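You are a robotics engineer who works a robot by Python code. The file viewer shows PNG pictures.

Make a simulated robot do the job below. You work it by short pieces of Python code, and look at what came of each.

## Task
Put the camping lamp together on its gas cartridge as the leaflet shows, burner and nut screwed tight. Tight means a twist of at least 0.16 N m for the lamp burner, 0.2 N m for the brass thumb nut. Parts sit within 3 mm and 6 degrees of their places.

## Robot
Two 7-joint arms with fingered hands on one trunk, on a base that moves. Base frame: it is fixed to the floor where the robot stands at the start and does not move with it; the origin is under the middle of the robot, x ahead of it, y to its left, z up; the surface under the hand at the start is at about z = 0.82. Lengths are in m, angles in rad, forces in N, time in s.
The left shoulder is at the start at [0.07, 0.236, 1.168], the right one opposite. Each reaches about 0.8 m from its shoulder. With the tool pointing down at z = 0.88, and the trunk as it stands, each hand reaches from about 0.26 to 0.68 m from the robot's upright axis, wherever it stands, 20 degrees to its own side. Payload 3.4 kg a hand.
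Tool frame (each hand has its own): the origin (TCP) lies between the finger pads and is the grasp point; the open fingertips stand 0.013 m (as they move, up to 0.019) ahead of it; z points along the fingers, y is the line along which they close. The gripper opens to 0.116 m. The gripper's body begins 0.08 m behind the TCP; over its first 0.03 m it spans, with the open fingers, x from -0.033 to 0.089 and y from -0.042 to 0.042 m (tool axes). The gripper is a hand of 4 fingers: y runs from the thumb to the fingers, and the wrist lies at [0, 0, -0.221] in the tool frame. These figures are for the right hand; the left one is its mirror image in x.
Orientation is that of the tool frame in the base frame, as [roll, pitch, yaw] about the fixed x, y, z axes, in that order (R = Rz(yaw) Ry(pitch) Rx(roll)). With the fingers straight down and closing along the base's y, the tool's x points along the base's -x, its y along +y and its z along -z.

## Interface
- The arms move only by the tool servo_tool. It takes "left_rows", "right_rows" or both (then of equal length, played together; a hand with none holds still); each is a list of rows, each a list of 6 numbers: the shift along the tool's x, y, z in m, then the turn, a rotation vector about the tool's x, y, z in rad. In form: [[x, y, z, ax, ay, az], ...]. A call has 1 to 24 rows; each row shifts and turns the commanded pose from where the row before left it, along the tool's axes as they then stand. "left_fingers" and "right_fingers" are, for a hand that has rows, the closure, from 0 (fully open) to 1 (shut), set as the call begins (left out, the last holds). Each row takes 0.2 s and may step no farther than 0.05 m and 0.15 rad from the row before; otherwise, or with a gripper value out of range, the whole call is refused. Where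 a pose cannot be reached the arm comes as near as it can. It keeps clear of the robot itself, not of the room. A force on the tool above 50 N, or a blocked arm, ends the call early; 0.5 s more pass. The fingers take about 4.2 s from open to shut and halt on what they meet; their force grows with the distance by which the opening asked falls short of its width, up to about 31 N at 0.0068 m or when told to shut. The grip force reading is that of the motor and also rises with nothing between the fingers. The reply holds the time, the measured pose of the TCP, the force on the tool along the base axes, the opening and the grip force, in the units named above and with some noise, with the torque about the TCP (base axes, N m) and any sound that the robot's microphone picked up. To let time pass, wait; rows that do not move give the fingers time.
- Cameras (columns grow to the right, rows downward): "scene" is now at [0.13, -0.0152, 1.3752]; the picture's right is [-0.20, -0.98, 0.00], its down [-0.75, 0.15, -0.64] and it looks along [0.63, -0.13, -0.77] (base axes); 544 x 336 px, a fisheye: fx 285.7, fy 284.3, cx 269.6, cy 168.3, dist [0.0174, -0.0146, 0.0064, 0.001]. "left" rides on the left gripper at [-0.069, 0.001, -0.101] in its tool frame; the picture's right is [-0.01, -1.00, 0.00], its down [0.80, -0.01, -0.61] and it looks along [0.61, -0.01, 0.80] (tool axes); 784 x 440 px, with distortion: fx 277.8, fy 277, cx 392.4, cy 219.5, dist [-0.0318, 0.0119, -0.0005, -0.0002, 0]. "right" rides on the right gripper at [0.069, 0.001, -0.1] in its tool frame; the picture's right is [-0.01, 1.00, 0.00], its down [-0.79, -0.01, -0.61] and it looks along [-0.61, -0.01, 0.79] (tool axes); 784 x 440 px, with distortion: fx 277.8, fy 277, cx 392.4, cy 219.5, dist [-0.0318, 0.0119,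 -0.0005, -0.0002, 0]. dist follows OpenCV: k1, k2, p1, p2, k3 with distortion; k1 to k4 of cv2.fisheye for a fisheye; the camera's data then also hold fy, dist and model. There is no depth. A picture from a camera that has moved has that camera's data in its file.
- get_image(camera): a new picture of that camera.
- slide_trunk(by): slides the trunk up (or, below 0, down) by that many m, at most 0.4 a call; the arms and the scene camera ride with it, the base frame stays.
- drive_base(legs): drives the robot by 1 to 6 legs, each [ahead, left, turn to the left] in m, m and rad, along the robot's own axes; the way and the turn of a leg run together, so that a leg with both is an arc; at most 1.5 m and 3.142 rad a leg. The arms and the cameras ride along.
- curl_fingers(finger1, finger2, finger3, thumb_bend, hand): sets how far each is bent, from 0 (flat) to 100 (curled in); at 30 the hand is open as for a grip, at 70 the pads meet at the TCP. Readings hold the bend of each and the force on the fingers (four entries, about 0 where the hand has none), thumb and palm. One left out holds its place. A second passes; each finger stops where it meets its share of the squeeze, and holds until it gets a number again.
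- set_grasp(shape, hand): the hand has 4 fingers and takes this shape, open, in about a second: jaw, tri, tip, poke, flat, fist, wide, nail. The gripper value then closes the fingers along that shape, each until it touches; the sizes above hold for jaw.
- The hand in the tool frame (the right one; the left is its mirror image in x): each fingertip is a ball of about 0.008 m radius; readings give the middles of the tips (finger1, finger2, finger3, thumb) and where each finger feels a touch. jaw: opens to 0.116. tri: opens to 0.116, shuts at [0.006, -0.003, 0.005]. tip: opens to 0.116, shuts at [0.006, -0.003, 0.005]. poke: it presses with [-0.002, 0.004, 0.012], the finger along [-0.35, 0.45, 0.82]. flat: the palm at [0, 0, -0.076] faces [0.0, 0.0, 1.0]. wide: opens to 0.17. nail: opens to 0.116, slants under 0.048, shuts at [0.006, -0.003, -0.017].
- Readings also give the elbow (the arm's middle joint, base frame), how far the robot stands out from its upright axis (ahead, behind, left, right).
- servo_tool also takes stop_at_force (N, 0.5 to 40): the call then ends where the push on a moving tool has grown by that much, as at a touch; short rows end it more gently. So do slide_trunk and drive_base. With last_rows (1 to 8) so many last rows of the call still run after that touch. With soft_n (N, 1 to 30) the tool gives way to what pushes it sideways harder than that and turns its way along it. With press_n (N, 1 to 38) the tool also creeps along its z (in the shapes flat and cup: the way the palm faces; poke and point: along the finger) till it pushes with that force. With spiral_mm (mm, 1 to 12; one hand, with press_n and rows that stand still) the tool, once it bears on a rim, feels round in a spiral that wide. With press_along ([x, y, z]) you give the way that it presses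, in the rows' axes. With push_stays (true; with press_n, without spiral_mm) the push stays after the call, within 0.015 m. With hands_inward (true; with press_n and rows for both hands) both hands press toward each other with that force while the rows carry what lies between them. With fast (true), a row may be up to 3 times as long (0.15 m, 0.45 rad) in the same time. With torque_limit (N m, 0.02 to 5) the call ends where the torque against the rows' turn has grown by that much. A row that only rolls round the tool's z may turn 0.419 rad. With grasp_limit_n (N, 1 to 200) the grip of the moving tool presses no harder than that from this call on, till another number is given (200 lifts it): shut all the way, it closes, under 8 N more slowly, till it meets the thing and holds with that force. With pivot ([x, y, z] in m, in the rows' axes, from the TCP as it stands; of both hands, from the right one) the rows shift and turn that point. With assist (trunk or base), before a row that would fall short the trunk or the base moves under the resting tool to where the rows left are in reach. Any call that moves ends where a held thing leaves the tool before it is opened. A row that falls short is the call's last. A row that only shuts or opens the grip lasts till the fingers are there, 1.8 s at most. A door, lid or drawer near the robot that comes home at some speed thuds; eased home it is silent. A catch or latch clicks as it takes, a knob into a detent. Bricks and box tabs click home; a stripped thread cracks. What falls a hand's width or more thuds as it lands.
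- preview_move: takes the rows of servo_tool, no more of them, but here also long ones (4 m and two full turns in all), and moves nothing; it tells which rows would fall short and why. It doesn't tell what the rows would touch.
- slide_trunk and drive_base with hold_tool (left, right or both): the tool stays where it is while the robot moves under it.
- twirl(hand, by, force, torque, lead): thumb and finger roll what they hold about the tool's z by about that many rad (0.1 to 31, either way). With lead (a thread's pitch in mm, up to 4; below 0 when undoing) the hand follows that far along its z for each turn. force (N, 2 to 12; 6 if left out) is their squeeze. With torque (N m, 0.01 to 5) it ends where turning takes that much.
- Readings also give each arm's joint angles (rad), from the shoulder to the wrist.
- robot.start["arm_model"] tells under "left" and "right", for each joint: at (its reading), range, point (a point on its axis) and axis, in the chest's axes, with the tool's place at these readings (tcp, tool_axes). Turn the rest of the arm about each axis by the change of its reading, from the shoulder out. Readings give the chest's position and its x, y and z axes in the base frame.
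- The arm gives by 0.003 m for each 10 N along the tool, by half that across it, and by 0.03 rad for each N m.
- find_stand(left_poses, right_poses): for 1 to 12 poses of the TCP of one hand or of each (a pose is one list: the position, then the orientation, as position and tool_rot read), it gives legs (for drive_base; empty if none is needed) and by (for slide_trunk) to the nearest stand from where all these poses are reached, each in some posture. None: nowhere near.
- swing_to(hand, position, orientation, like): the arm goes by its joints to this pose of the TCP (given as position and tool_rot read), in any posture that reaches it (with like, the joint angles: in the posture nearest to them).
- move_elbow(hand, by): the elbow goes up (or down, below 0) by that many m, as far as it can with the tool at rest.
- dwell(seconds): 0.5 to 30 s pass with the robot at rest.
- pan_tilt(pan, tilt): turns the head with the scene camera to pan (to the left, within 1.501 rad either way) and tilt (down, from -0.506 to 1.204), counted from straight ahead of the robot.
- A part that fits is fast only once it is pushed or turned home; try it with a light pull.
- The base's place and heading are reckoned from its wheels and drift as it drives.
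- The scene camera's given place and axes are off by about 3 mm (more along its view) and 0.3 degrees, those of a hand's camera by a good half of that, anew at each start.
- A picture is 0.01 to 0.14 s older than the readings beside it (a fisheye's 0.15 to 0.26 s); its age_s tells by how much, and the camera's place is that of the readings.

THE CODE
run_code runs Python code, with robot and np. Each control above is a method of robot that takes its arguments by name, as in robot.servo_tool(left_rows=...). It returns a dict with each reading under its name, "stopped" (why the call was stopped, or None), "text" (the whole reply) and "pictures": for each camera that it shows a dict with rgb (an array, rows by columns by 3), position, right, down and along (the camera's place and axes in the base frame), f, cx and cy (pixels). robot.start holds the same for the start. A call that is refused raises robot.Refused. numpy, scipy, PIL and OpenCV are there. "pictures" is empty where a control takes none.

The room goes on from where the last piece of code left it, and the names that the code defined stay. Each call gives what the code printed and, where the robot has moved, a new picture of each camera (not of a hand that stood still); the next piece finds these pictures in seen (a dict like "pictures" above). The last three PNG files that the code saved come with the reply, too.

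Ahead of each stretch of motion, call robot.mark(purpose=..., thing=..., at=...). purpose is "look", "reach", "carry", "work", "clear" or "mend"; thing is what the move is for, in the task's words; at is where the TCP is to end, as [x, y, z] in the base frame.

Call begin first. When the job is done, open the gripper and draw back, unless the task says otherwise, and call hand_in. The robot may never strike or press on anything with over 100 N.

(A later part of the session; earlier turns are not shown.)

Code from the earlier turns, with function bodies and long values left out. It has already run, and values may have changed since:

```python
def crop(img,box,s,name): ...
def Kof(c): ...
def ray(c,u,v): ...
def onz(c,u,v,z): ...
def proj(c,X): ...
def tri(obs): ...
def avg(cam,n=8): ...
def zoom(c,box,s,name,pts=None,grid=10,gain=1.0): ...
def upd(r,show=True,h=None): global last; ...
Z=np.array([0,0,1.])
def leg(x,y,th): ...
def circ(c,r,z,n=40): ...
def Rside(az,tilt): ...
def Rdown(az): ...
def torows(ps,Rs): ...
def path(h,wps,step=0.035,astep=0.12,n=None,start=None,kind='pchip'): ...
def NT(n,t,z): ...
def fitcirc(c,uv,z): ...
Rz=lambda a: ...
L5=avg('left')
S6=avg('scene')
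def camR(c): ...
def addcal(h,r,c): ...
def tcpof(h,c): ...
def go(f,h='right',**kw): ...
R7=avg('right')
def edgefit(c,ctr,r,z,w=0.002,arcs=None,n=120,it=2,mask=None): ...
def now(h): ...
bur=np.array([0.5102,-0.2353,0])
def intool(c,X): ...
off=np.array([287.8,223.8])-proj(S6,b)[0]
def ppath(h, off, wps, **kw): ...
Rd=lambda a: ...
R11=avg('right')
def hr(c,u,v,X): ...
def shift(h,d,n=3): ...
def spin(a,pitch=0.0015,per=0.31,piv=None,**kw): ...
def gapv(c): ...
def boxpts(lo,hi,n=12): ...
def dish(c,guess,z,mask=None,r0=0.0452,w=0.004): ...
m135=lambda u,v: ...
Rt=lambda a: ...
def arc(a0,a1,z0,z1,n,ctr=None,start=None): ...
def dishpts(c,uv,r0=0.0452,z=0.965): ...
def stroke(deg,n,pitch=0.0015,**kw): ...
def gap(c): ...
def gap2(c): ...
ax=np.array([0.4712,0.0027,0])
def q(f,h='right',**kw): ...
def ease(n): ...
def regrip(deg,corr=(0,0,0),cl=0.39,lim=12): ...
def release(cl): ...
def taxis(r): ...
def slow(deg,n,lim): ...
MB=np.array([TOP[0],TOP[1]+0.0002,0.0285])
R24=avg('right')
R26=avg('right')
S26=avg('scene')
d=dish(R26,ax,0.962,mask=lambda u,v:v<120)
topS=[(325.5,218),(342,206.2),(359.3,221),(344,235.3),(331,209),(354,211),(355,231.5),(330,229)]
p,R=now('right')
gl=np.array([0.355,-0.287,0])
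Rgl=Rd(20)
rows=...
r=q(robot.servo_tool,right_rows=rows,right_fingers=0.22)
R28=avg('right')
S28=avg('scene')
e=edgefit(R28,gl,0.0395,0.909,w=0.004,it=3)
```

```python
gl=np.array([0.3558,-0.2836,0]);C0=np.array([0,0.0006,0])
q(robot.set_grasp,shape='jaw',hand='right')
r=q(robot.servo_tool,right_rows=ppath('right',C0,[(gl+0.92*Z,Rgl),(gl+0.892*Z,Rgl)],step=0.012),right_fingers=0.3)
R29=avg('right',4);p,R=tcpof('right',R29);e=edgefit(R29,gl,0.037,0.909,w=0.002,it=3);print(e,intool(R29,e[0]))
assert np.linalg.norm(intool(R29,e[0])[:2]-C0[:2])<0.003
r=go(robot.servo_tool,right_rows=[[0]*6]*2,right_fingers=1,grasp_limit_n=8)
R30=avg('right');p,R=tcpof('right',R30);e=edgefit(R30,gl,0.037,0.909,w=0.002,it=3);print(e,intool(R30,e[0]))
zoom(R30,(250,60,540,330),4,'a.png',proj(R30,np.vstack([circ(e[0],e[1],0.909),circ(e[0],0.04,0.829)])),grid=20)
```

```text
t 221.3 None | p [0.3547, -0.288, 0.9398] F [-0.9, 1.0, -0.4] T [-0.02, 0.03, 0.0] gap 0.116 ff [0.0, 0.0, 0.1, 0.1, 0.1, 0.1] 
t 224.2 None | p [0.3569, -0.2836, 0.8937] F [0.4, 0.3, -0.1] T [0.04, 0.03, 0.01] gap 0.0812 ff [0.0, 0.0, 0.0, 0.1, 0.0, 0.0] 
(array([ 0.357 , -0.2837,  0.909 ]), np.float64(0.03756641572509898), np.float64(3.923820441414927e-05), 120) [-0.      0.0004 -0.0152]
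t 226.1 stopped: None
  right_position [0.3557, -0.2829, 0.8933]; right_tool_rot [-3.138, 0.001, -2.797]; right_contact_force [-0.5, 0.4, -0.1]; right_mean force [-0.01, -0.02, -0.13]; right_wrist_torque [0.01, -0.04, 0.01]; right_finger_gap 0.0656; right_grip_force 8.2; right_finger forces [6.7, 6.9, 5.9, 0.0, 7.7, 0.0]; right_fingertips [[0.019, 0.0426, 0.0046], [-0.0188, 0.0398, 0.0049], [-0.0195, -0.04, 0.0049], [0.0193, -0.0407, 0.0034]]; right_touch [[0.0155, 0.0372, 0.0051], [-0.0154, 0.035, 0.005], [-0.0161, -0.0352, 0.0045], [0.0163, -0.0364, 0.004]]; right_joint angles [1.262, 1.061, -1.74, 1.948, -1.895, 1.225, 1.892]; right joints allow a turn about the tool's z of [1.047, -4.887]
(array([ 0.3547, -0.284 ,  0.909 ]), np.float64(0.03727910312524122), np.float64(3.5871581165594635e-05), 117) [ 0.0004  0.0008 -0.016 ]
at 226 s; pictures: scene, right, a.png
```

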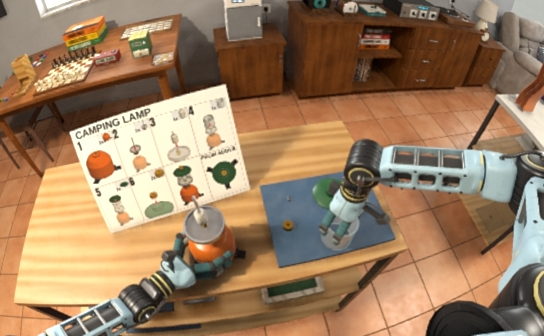

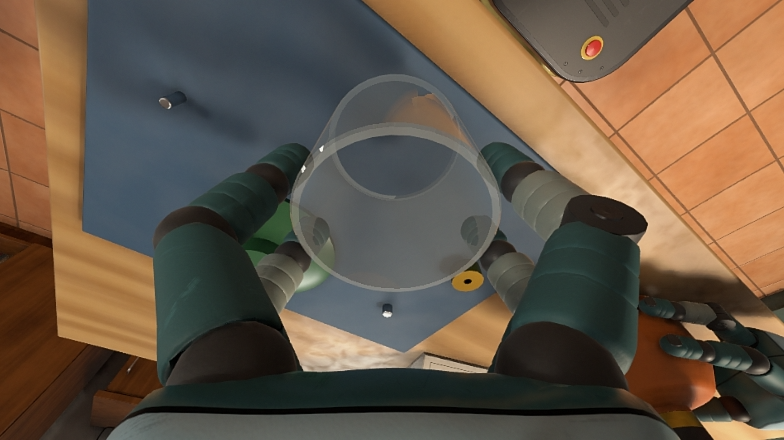

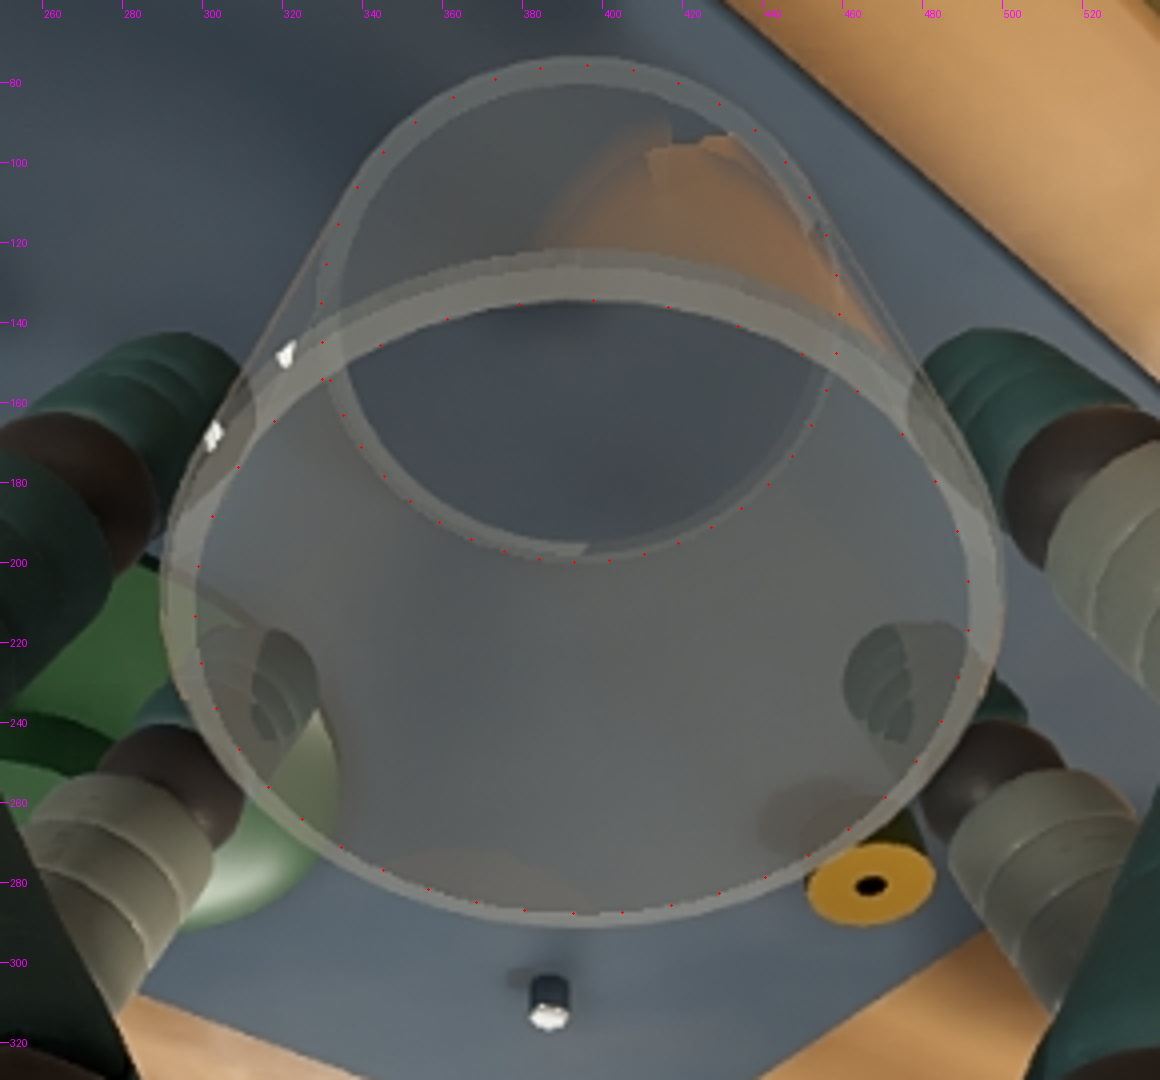

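```python
robot.mark(purpose='carry',thing='glass',at=[0.4715,0.003,1.018])
GB=np.array([0.0008,0.0008,0.064]);ax=np.array([0.4715,0.003,0])
p,R=now('right');b=p+R.apply(GB)
rows=ppath('right',GB,[(b+[0.002,0.004,0.05],Rgl),([0.41,-0.16,1.05],Rgl),([0.455,-0.05,1.088],Rgl),(ax+[0,-0.003,1.08],Rgl),(ax+1.04*Z,Rgl),(ax+0.970*Z,Rgl)],step=0.028);print(len(rows));print(path.pts)
t=robot.preview_move(right_rows=rows)['text'];print(t);assert t.startswith('every')
r=q(robot.servo_tool,right_rows=rows)
R31=avg('right');S31=avg('scene');p,R=tcpof('right',R31);b=p+R.apply(GB);print(b)
zoom(R31,(290,40,500,230),6,'a.png',grid=10)
```

```text
22
[[ 0.3545 -0.2844  0.829 ]
 [ 0.3546 -0.2841  0.8402]
 [ 0.3555 -0.2824  0.8623]
 [ 0.3572 -0.2789  0.8877]
 [ 0.3606 -0.2717  0.9128]
 [ 0.3657 -0.2604  0.9381]
 [ 0.3722 -0.246   0.9627]
 [ 0.3798 -0.2291  0.9862]
 [ 0.388  -0.2105  1.0077]
 [ 0.3966 -0.191   1.0267]
 [ 0.4051 -0.1714  1.0424]
 [ 0.4134 -0.152   1.0547]
 [ 0.4229 -0.13    1.0663]
 [ 0.4332 -0.1056  1.0766]
 [ 0.4435 -0.0801  1.0843]
 [ 0.4533 -0.0546  1.0879]
 [ 0.4637 -0.0251  1.0865]
 [ 0.4713 -0.001   1.0811]
 [ 0.4715  0.0024  1.0599]
 [ 0.4715  0.003   1.0298]
 [ 0.4715  0.003   1.0026]
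 [ 0.4715  0.003   0.9809]
 [ 0.4715  0.003   0.97  ]]
every row is in reach
right fingertips at the last pose, as now bent (base frame): [[0.441, 0.037, 1.029], [0.478, 0.048, 1.029], [0.505, -0.027, 1.029], [0.47, -0.041, 1.03]]
t 231.1 None | p [0.4732, 0.0056, 1.0332] F [-0.7, 0.7, -2.6] T [-0.01, -0.01, -0.02] gap 0.0655 ff [6.8, 6.9, 5.8, 0.0, 7.6, 0.1] 
[0.4722 0.0046 0.9705]
at 231 s; pictures: scene, right, a.png
```

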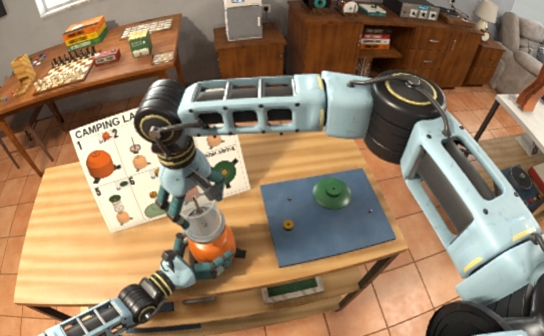

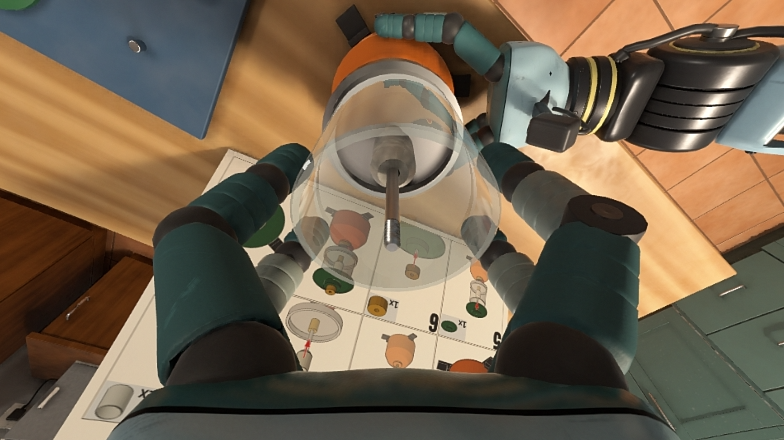

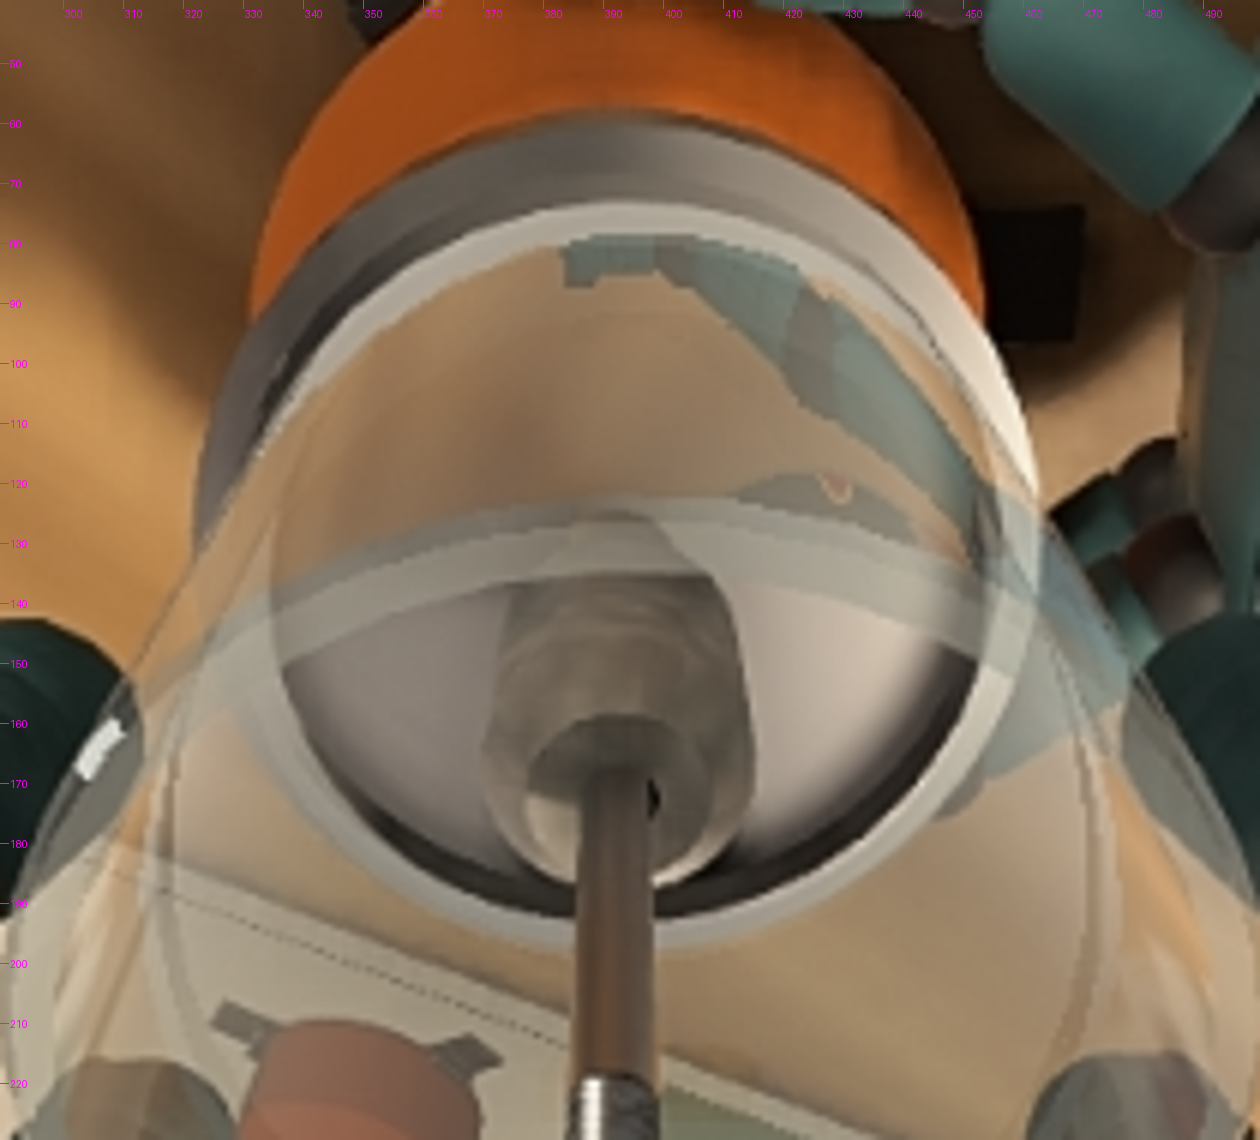

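```python
g=dishpts(R31,[(321.7,127),(461.8,118),(392,58),(340,80),(444,82),(331,93)]);print(g)
d=dish(R31,g,g[2],mask=lambda u,v:v<122,w=0.0015);print(d)
gb=dishpts(R31,[(394.5,72.7),(360,82),(340,101),(428,81.5),(446,98),(394,198.3)],r0=0.040);print(gb)
e=edgefit(R31,gb,0.040,b[2],w=0.001,mask=lambda u,v:v<105);print(e,intool(R31,e[0]))
e30=edgefit(R30,[0.3543,-0.284],0.040,0.829,w=0.0012,mask=lambda u,v:v<115);print(e30,intool(R30,e30[0]))
print('top',edgefit(R31,b,0.0373,p[2]+0.016,w=0.001),'rod tip',onz(R31,392,245,d[0][2]+0.1015))
zoom(R31,(290,40,500,270),5,'a.png',proj(R31,np.vstack([circ(d[0],0.0452,d[0][2],80),circ(e[0],e[1],e[0][2],80)])),grid=10)
```

```text
[0.4712 0.0027 0.9598]
(array([0.4711, 0.0031, 0.9583]), np.float64(0.00020899894597137605), 36)
[0.4711 0.0042 0.9705]
(array([0.4717, 0.0045, 0.9705]), np.float64(0.040550124348230396), np.float64(4.3794142208137404e-05), 34) [0.0013 0.0009 0.064 ]
(array([ 0.3547, -0.2841,  0.829 ]), np.float64(0.041037818892682515), np.float64(4.483148729243769e-05), 42) [0.0006 0.0009 0.064 ]
top (array([0.4727, 0.0049, 1.0505]), np.float64(0.03716048983896039), np.float64(0.0001438962806931121), 94) rod tip [0.4741 0.004  1.0598]
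at 231 s; pictures: a.png
```

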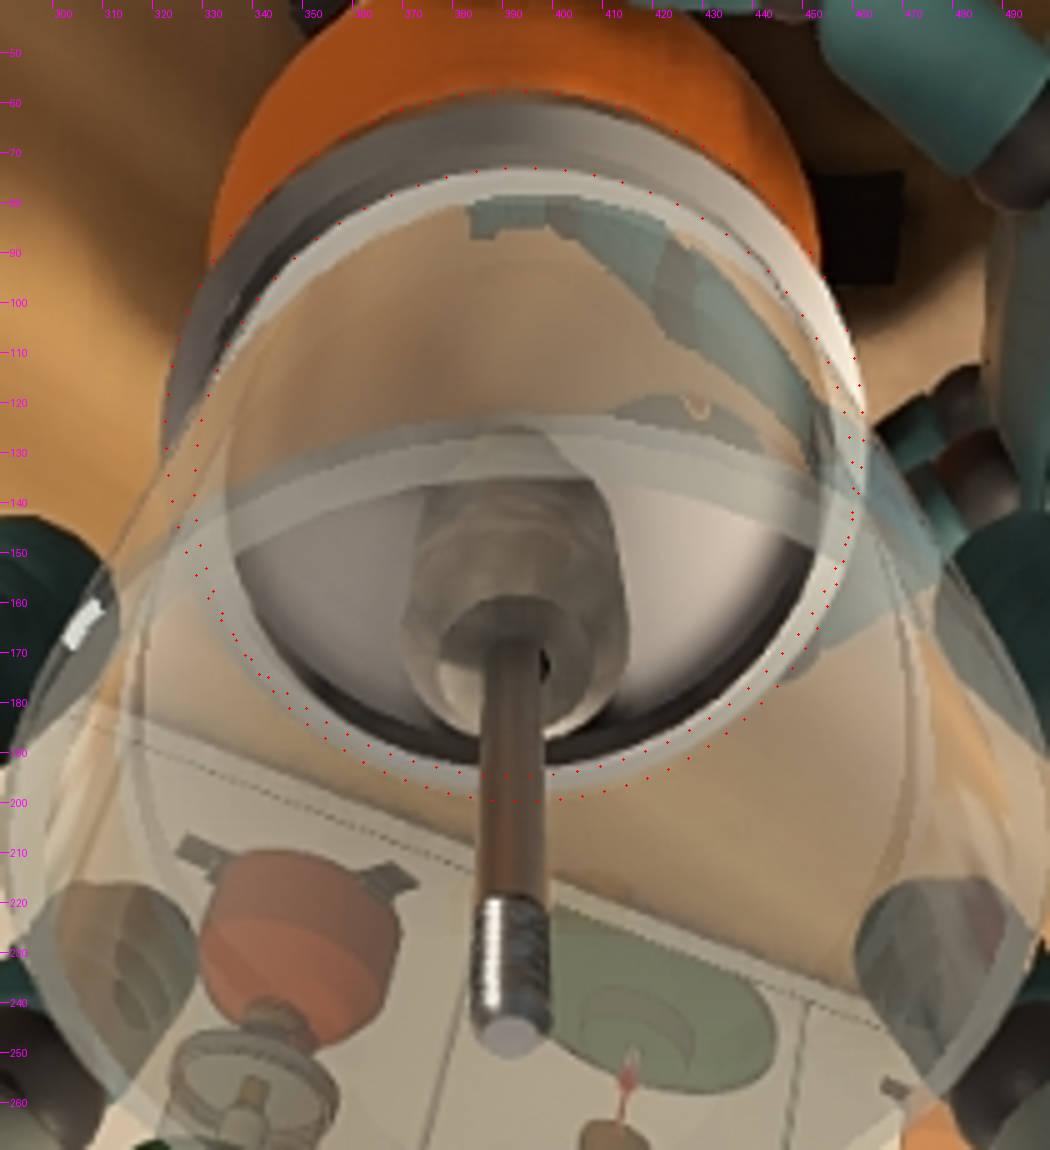

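```python
rows=shift('right',[0.0002,-0.0013,-0.005],3)+shift('right',[0,0,-0.017],13)
r=q(robot.servo_tool,right_rows=rows,stop_at_force=3)
R32=avg('right');S32=avg('scene');p,R=tcpof('right',R32);b=p+R.apply(GB);print(b)
zoom(R32,(280,40,510,300),5,'a.png',grid=10)
print(edgefit(R32,b,0.0373,p[2]+0.016,w=0.0015))
```

```text
t 234.8 stopped in row 16 (right hand): the force on the tool changed by as much as was asked; the commanded pose now lies on the row's line, as far along as the tool got | p [0.4745, 0.0044, 1.0174] F [0.7, -1.1, 0.0] T [0.0, -0.02, -0.02] gap 0.0647 ff [6.9, 7.1, 6.1, 0.1, 7.7, 0.0] 
[0.474  0.0059 0.9512]
(array([0.4743, 0.0061, 1.0312]), np.float64(0.03733754679021991), np.float64(0.0001223858958796717), 96)
at 235 s; pictures: scene, right, a.png
```

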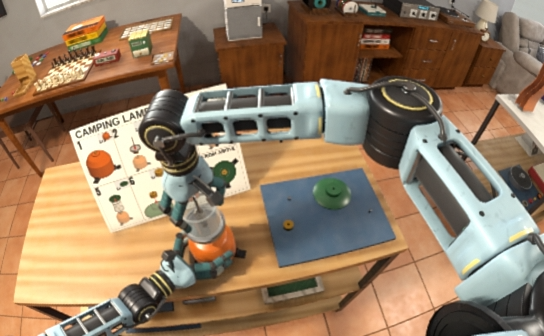

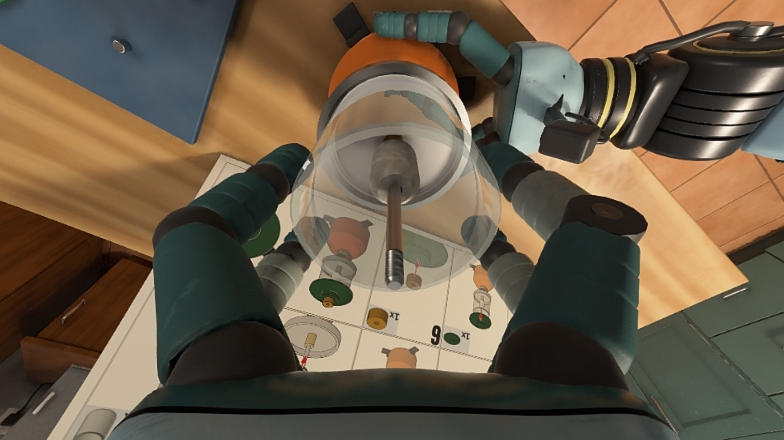

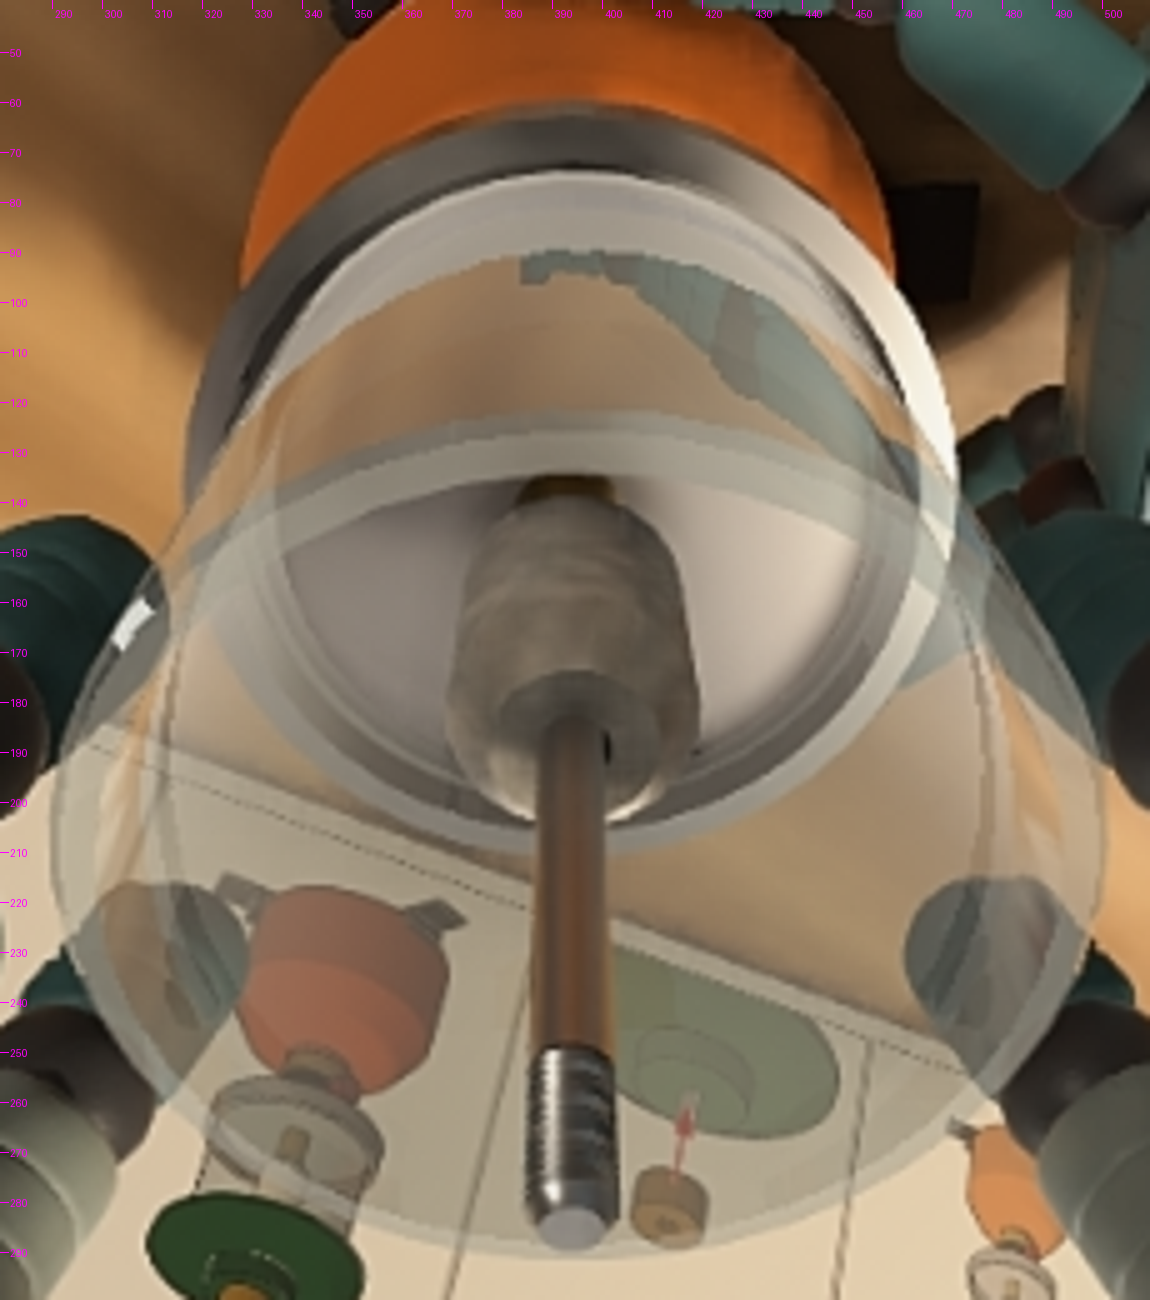

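```python
robot.mark(purpose='clear',thing='glass',at=[0.472,0.003,1.095])
r=q(robot.servo_tool,right_rows=[[0]*6]*3,right_fingers=0.28)
assert max(r['right_finger forces'])<0.5
p,R=now('right');hd=np.array([0.4702,-0.3496,0]);Rh=Rd(20)
r=q(robot.servo_tool,right_rows=path('right',[(p+0.045*Z,R),(p+[0,-0.004,0.075],R)],step=0.025))
R33=avg('right')
robot.mark(purpose='reach',thing='green hood',at=[0.470,-0.350,0.856])
rows=path('right',[([0.472,-0.09,1.088],Rh),([0.4705,-0.31,0.96],Rh),(hd+0.89*Z,Rh)],step=0.033);print(path.pts)
r=q(robot.servo_tool,right_rows=rows,right_fingers=0.6)
R34=avg('right');S34=avg('scene');L34=avg('left')
e=edgefit(R34,hd,0.021,0.856,w=0.004,it=3);print(e)
zoom(R34,(280,50,510,260),5,'a.png',proj(R34,np.vstack([circ(e[0],e[1],0.856),e[0]])),grid=10)
zoom(S34,(160,170,240,270),8,'b.png')
zoom(R33,(290,30,500,230),5,'c.png')
```

```text
t 237.6 None | p [0.4734, 0.0045, 1.0157] F [-0.06, 0.03, 0.09] T [0.0, -0.03, 0.02] gap 0.0836 ff [0.0, 0.1, 0.0, 0.0, 0.0, 0.0] 
t 239.4 None | p [0.4734, 0.0009, 1.0906] F [-1.0, 0.6, 0.1] T [0.0, 0.04, -0.02] gap 0.0836 ff [0.0, 0.0, 0.1, 0.0, 0.1, 0.0] 
[[ 0.4733  0.0014  1.091 ]
 [ 0.4731 -0.0117  1.0909]
 [ 0.4727 -0.0378  1.0904]
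 [ 0.4722 -0.0695  1.0891]
 [ 0.4719 -0.0998  1.0871]
 [ 0.4717 -0.1302  1.0809]
 [ 0.4714 -0.1608  1.07  ]
 [ 0.4712 -0.1909  1.0552]
 [ 0.4711 -0.2202  1.0375]
 [ 0.4709 -0.2479  1.0175]
 [ 0.4707 -0.2735  0.9962]
 [ 0.4706 -0.2964  0.9745]
 [ 0.4705 -0.3161  0.9526]
 [ 0.4703 -0.3328  0.9261]
 [ 0.4702 -0.3443  0.9022]
 [ 0.4702 -0.3496  0.89  ]]
t 244.0 None | p [0.4705, -0.3515, 0.8911] F [-1.0, 0.3, 0.4] T [0.02, 0.02, 0.03] gap 0.0466 ff [0.0, 0.0, 0.0, 0.1, 0.0, 0.0] 
(array([ 0.4683, -0.3514,  0.856 ]), np.float64(0.0211443731967871), np.float64(6.326271980774782e-05), 108)
at 244 s; pictures: scene, right, a.png, b.png, c.png
```

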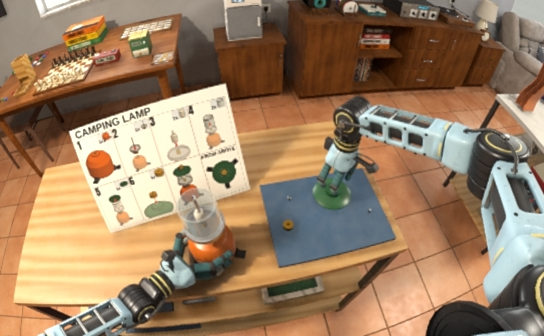

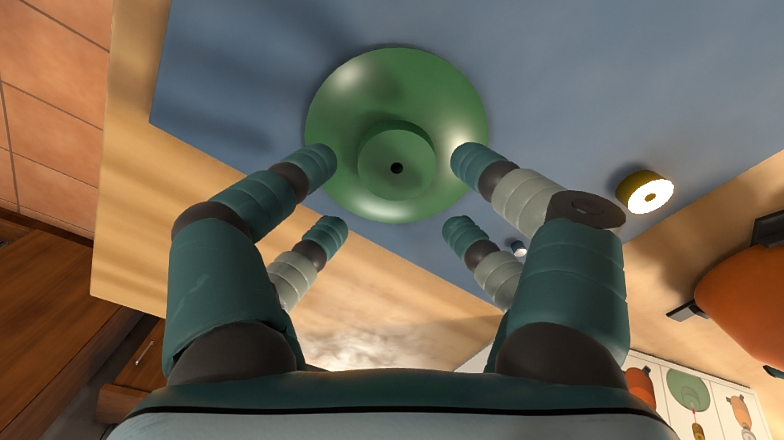

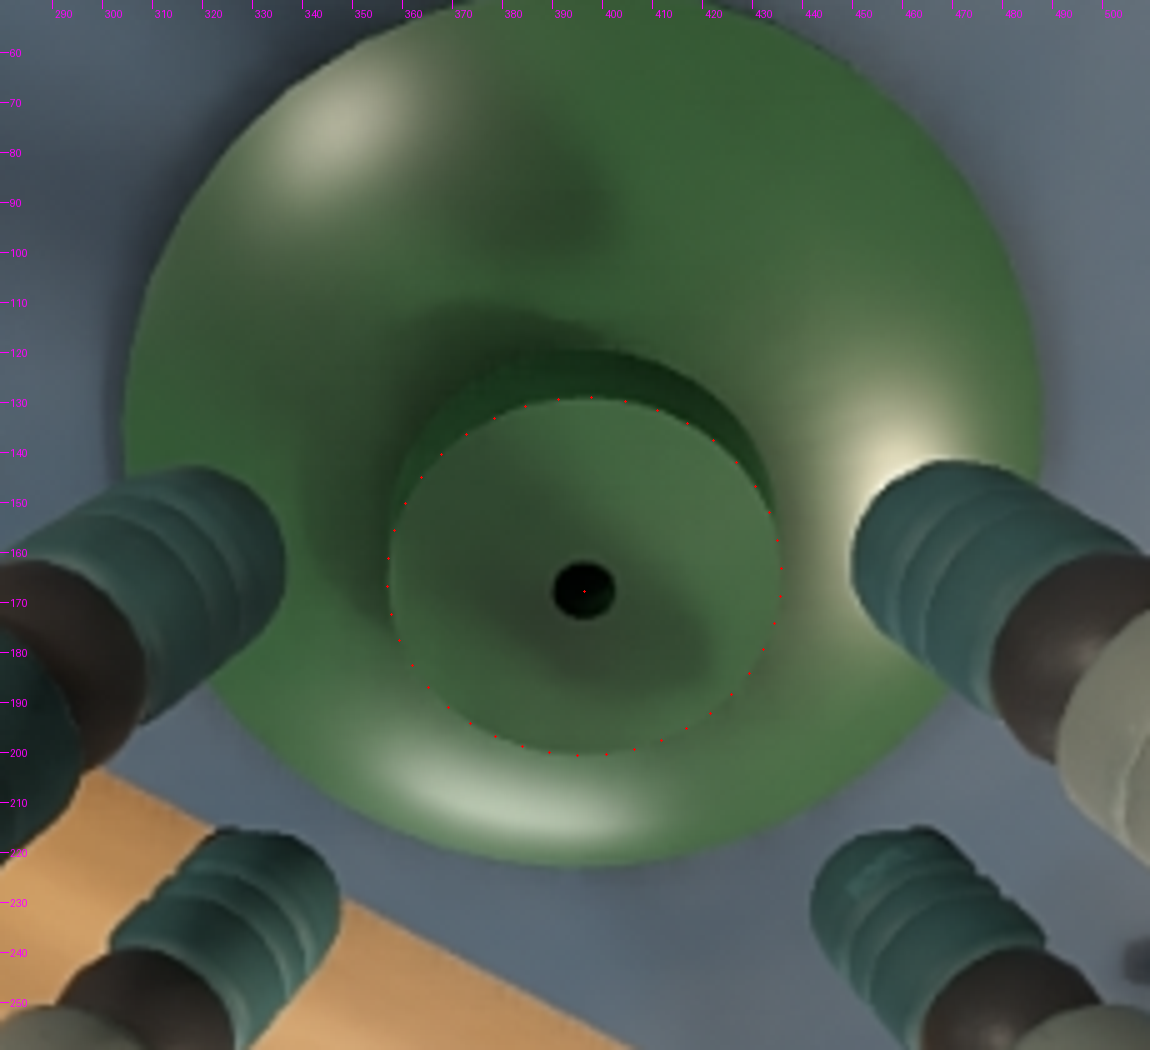

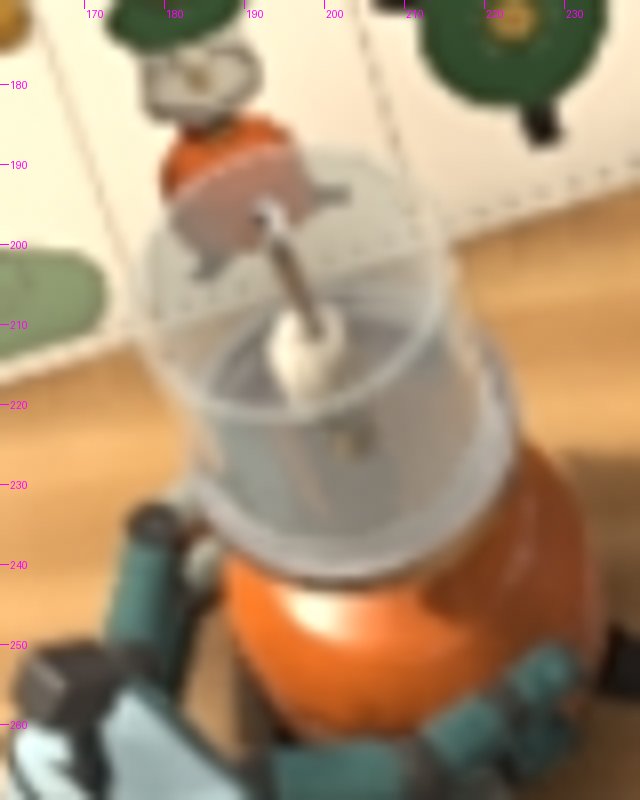

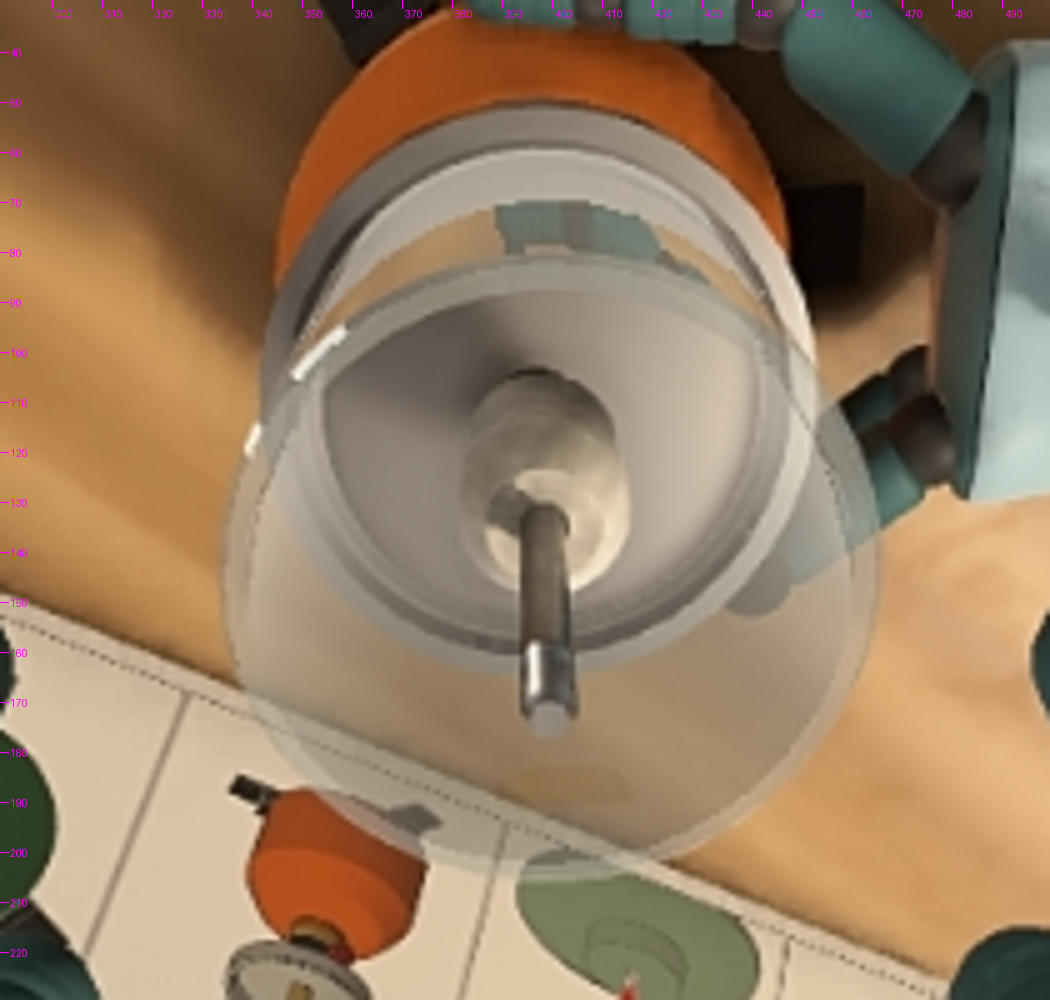

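```python
hd=np.r_[e[0][:2],0];p,R=tcpof('right',R34);tx=R.apply([1,0,0])
print([(z,proj(R34,hd+0.0211*tx+z*Z)[0]) for z in (0.842,0.844,0.846)],edgefit(R34,hd,0.054,0.831,w=0.004,it=3,mask=lambda u,v:v<135 or v>200))
robot.mark(purpose='reach',thing='green hood',at=[0.468,-0.351,0.8565])
r=q(robot.servo_tool,right_rows=ppath('right',C0,[(hd+0.872*Z,Rh),(hd+0.8565*Z,Rh)],step=0.006),stop_at_force=3)
R35=avg('right');e=edgefit(R35,hd,0.021,0.856,w=0.003,it=3);print(e,intool(R35,e[0]))
assert np.linalg.norm(intool(R35,e[0])[:2]-C0[:2])<0.0025
r=go(robot.servo_tool,right_rows=[[0]*6]*2,right_fingers=1,grasp_limit_n=8)
R36=avg('right');e=edgefit(R36,hd,0.021,0.856,w=0.003,it=3);print(e,intool(R36,e[0]))
zoom(R36,(280,50,510,280),5,'a.png',proj(R36,np.vstack([circ(e[0],e[1],0.856),e[0]])),grid=10)
zoom(avg('left'),(450,0,570,70),9,'b.png')
```

```text
[(0.842, array([396.0405, 120.1343])), (0.844, array([396.0818, 121.3397])), (0.846, array([396.124 , 122.5719]))] (array([ 0.4699, -0.3507,  0.831 ]), np.float64(0.05551518934228042), np.float64(9.301310561379492e-05), 82)
t 246.3 None | p [0.4725, -0.3501, 0.8562] F [0.6, -0.3, 0.4] T [-0.02, 0.01, -0.01] gap 0.0466 ff [0.0, 0.1, 0.0, 0.0, 0.0, 0.0] 
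(array([ 0.4687, -0.3527,  0.856 ]), np.float64(0.02085421542762046), np.float64(3.845635816996339e-05), 115) [ 0.0028  0.0008 -0.0007]
Traceback (most recent call last):
  File "code57", line 7, in <module>
    assert np.linalg.norm(intool(R35,e[0])[:2]-C0[:2])<0.0025
           ^^^^^^^^^^^^^^^^^^^^^^^^^^^^^^^^^^^^^^^^^^^^^^^^^^
AssertionError
at 246 s; pictures: scene, right
```

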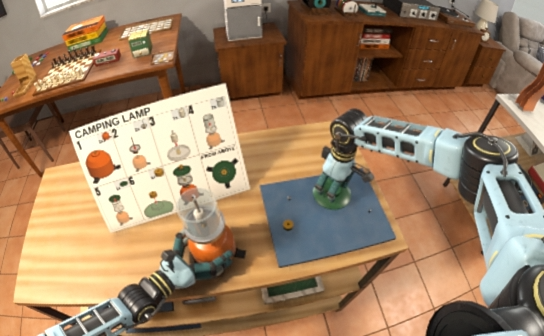

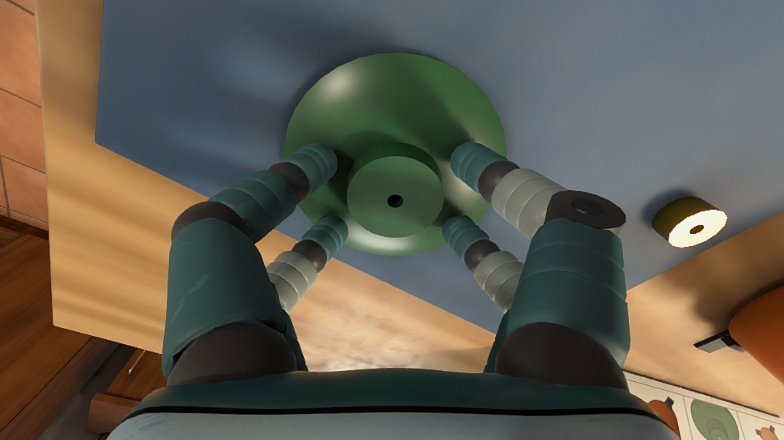

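```python
r=go(robot.servo_tool,right_rows=[[0.0011,0,0.0002,0,0,0]]*2+[[0]*6]*6,right_fingers=1,grasp_limit_n=8)
R36=avg('right');e=edgefit(R36,hd,0.021,0.856,w=0.003,it=3);print(e,intool(R36,e[0]))
zoom(R36,(280,50,510,280),5,'a.png',proj(R36,np.vstack([circ(e[0],e[1],0.856),e[0]])),grid=10)
zoom(avg('left'),(450,0,570,70),9,'b.png')
```

```text
t 248.6 stopped: None
  right_position [0.4688, -0.3512, 0.8547]; right_tool_rot [3.14, -0.002, -2.792]; right_contact_force [-0.7, 0.8, 1.2]; right_mean force [0.01, 0.15, 2.06]; right_wrist_torque [0.0, 0.02, 0.01]; right_finger_gap 0.0216; right_grip_force 7.5; right_finger forces [8.2, 5.8, 8.7, 0.0, 4.7, 0.1]; right_fingertips [[0.0191, 0.017, 0.0037], [-0.0187, 0.0173, 0.0042], [-0.0192, -0.0174, 0.0042], [0.0183, -0.0169, 0.0037]]; right_touch [[0.0151, 0.0146, 0.0059], [-0.0148, 0.0136, 0.004], [-0.0154, -0.0156, 0.0067], [0.0152, -0.0124, 0.0048]]; right_joint angles [1.258, 0.726, -1.721, 1.222, -1.679, 1.155, 1.464]; right joints allow a turn about the tool's z of [1.571, -4.363]
(array([ 0.4688, -0.3509,  0.856 ]), np.float64(0.02096289416980341), np.float64(0.00011787144895872292), 88) [ 0.0002  0.0007 -0.0007]
at 249 s; pictures: scene, right, a.png, b.png
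```

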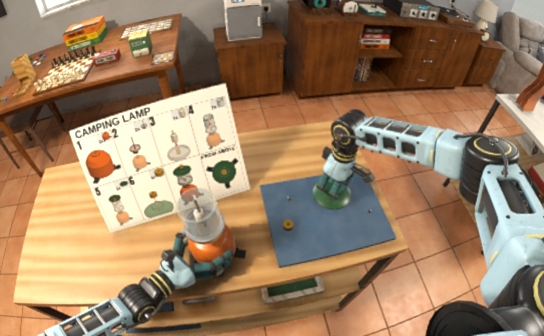

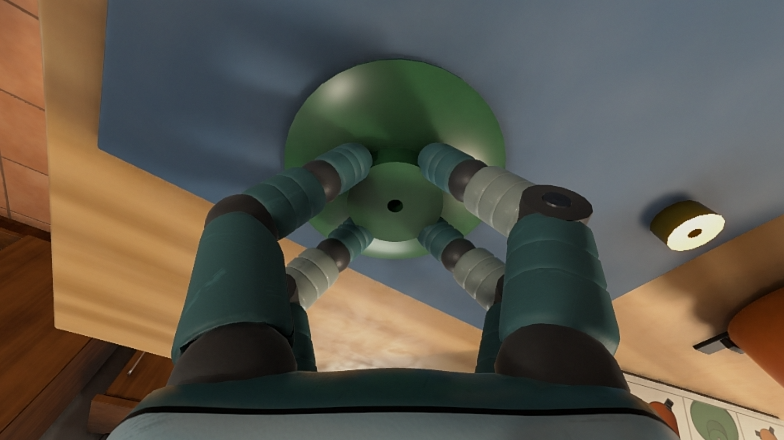

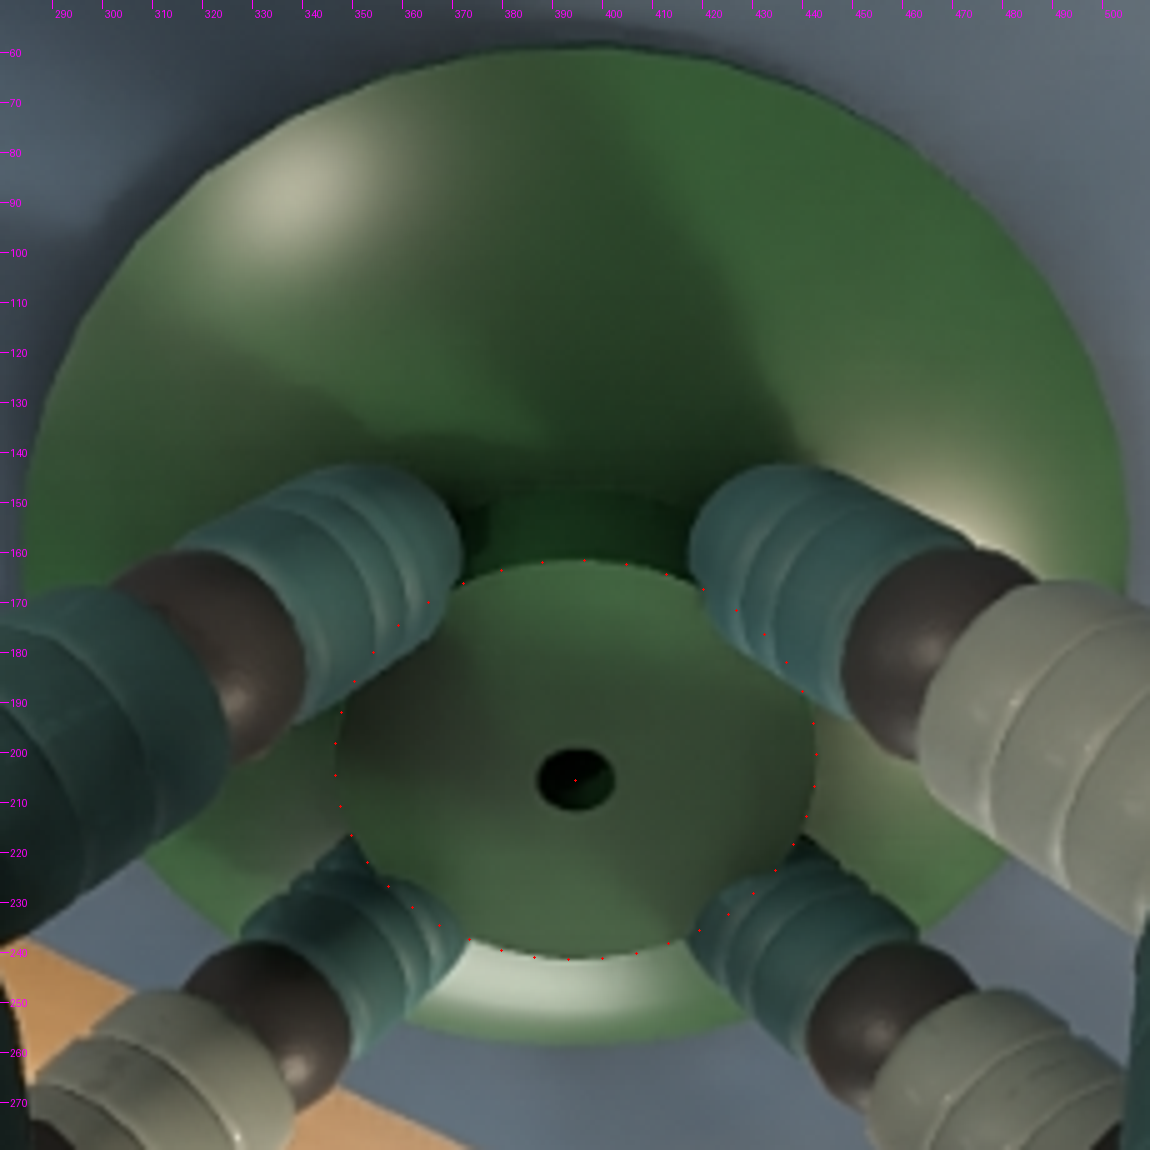

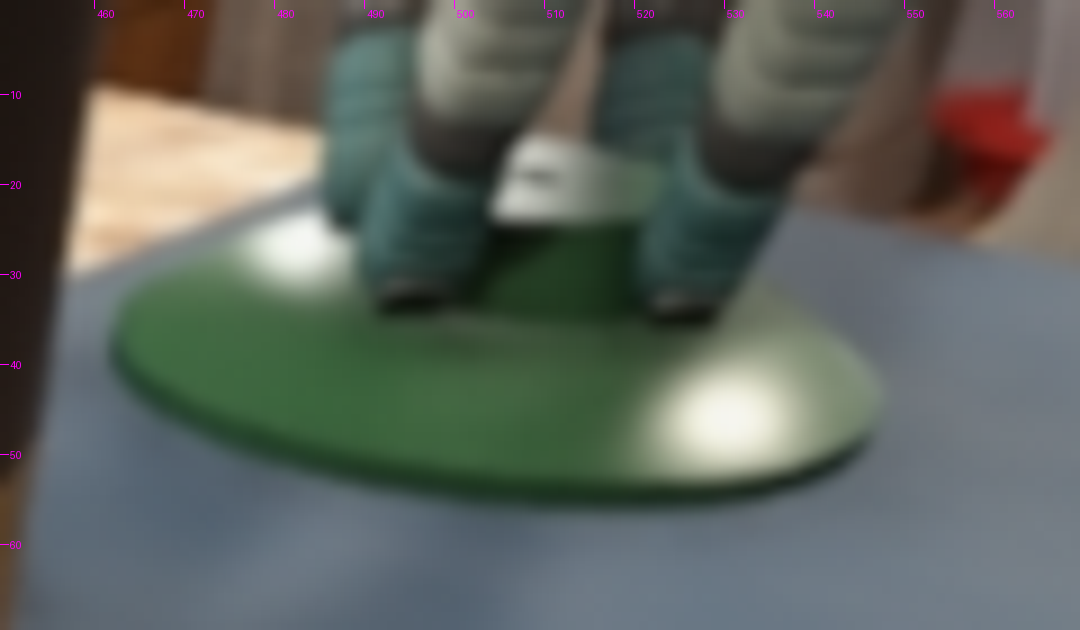

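```python
robot.mark(purpose='carry',thing='green hood',at=[0.472,0.003,1.055])
HB=np.array([0.0002,0.0007,0.027])
g33=edgefit(R33,ax,0.0373,1.0325,w=0.002,it=3);tip33=onz(R33,399.3,173.3,1.063);print(g33,tip33,intool(R33,tip33))
p,R=now('right');b=p+R.apply(HB)
rows=ppath('right',HB,[(b+0.03*Z,Rh),(b+[0,0.012,0.07],Rh),([0.471,-0.19,1.045],Rh),([0.472,-0.08,1.082],Rh),([0.472,0.003,1.075],Rh)],step=0.028);print(len(rows));print(path.pts)
r=q(robot.servo_tool,right_rows=rows)
R37=avg('right');S37=avg('scene');p,R=tcpof('right',R37);b=p+R.apply(HB);print(b)
e=edgefit(R37,b,0.021,p[2]+0.0007,w=0.002,it=3);print(e,intool(R37,e[0]))
zoom(S37,(150,150,240,270),8,'b.png')
```

```text
(array([0.4709, 0.0045, 1.0325]), np.float64(0.0385694309702002), np.float64(0.00030350066052770366), 67) [0.4714 0.0043 1.063 ] [0.0008 0.0033 0.028 ]
20
[[ 0.4687 -0.3508  0.8283]
 [ 0.4687 -0.3508  0.8388]
 [ 0.4687 -0.3508  0.8595]
 [ 0.4687 -0.3444  0.8853]
 [ 0.4687 -0.3341  0.9081]
 [ 0.4688 -0.3211  0.9299]
 [ 0.4691 -0.3052  0.9511]
 [ 0.4694 -0.2871  0.9716]
 [ 0.4698 -0.2671  0.9909]
 [ 0.4701 -0.246   1.0087]
 [ 0.4705 -0.2241  1.0246]
 [ 0.4708 -0.2022  1.0384]
 [ 0.4711 -0.1803  1.05  ]
 [ 0.4714 -0.1567  1.0614]
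 [ 0.4717 -0.1317  1.0717]
 [ 0.4719 -0.1059  1.0791]
 [ 0.472  -0.0802  1.082 ]
 [ 0.472  -0.0546  1.0818]
 [ 0.472  -0.0286  1.0803]
 [ 0.472  -0.0076  1.0773]
 [ 0.472   0.003   1.075 ]]
t 254.1 None | p [0.4717, 0.0009, 1.1018] F [-0.3, 0.6, -0.4] T [-0.04, 0.0, -0.01] gap 0.0218 ff [7.7, 5.6, 7.6, 0.0, 5.2, 0.0] 
[0.4712 0.001  1.0757]
(array([0.4712, 0.0009, 1.1034]), np.float64(0.020970841232241026), np.float64(0.00011500508692348886), 93) [ 0.0002  0.0006 -0.0007]
at 254 s; pictures: scene, right, b.png
```

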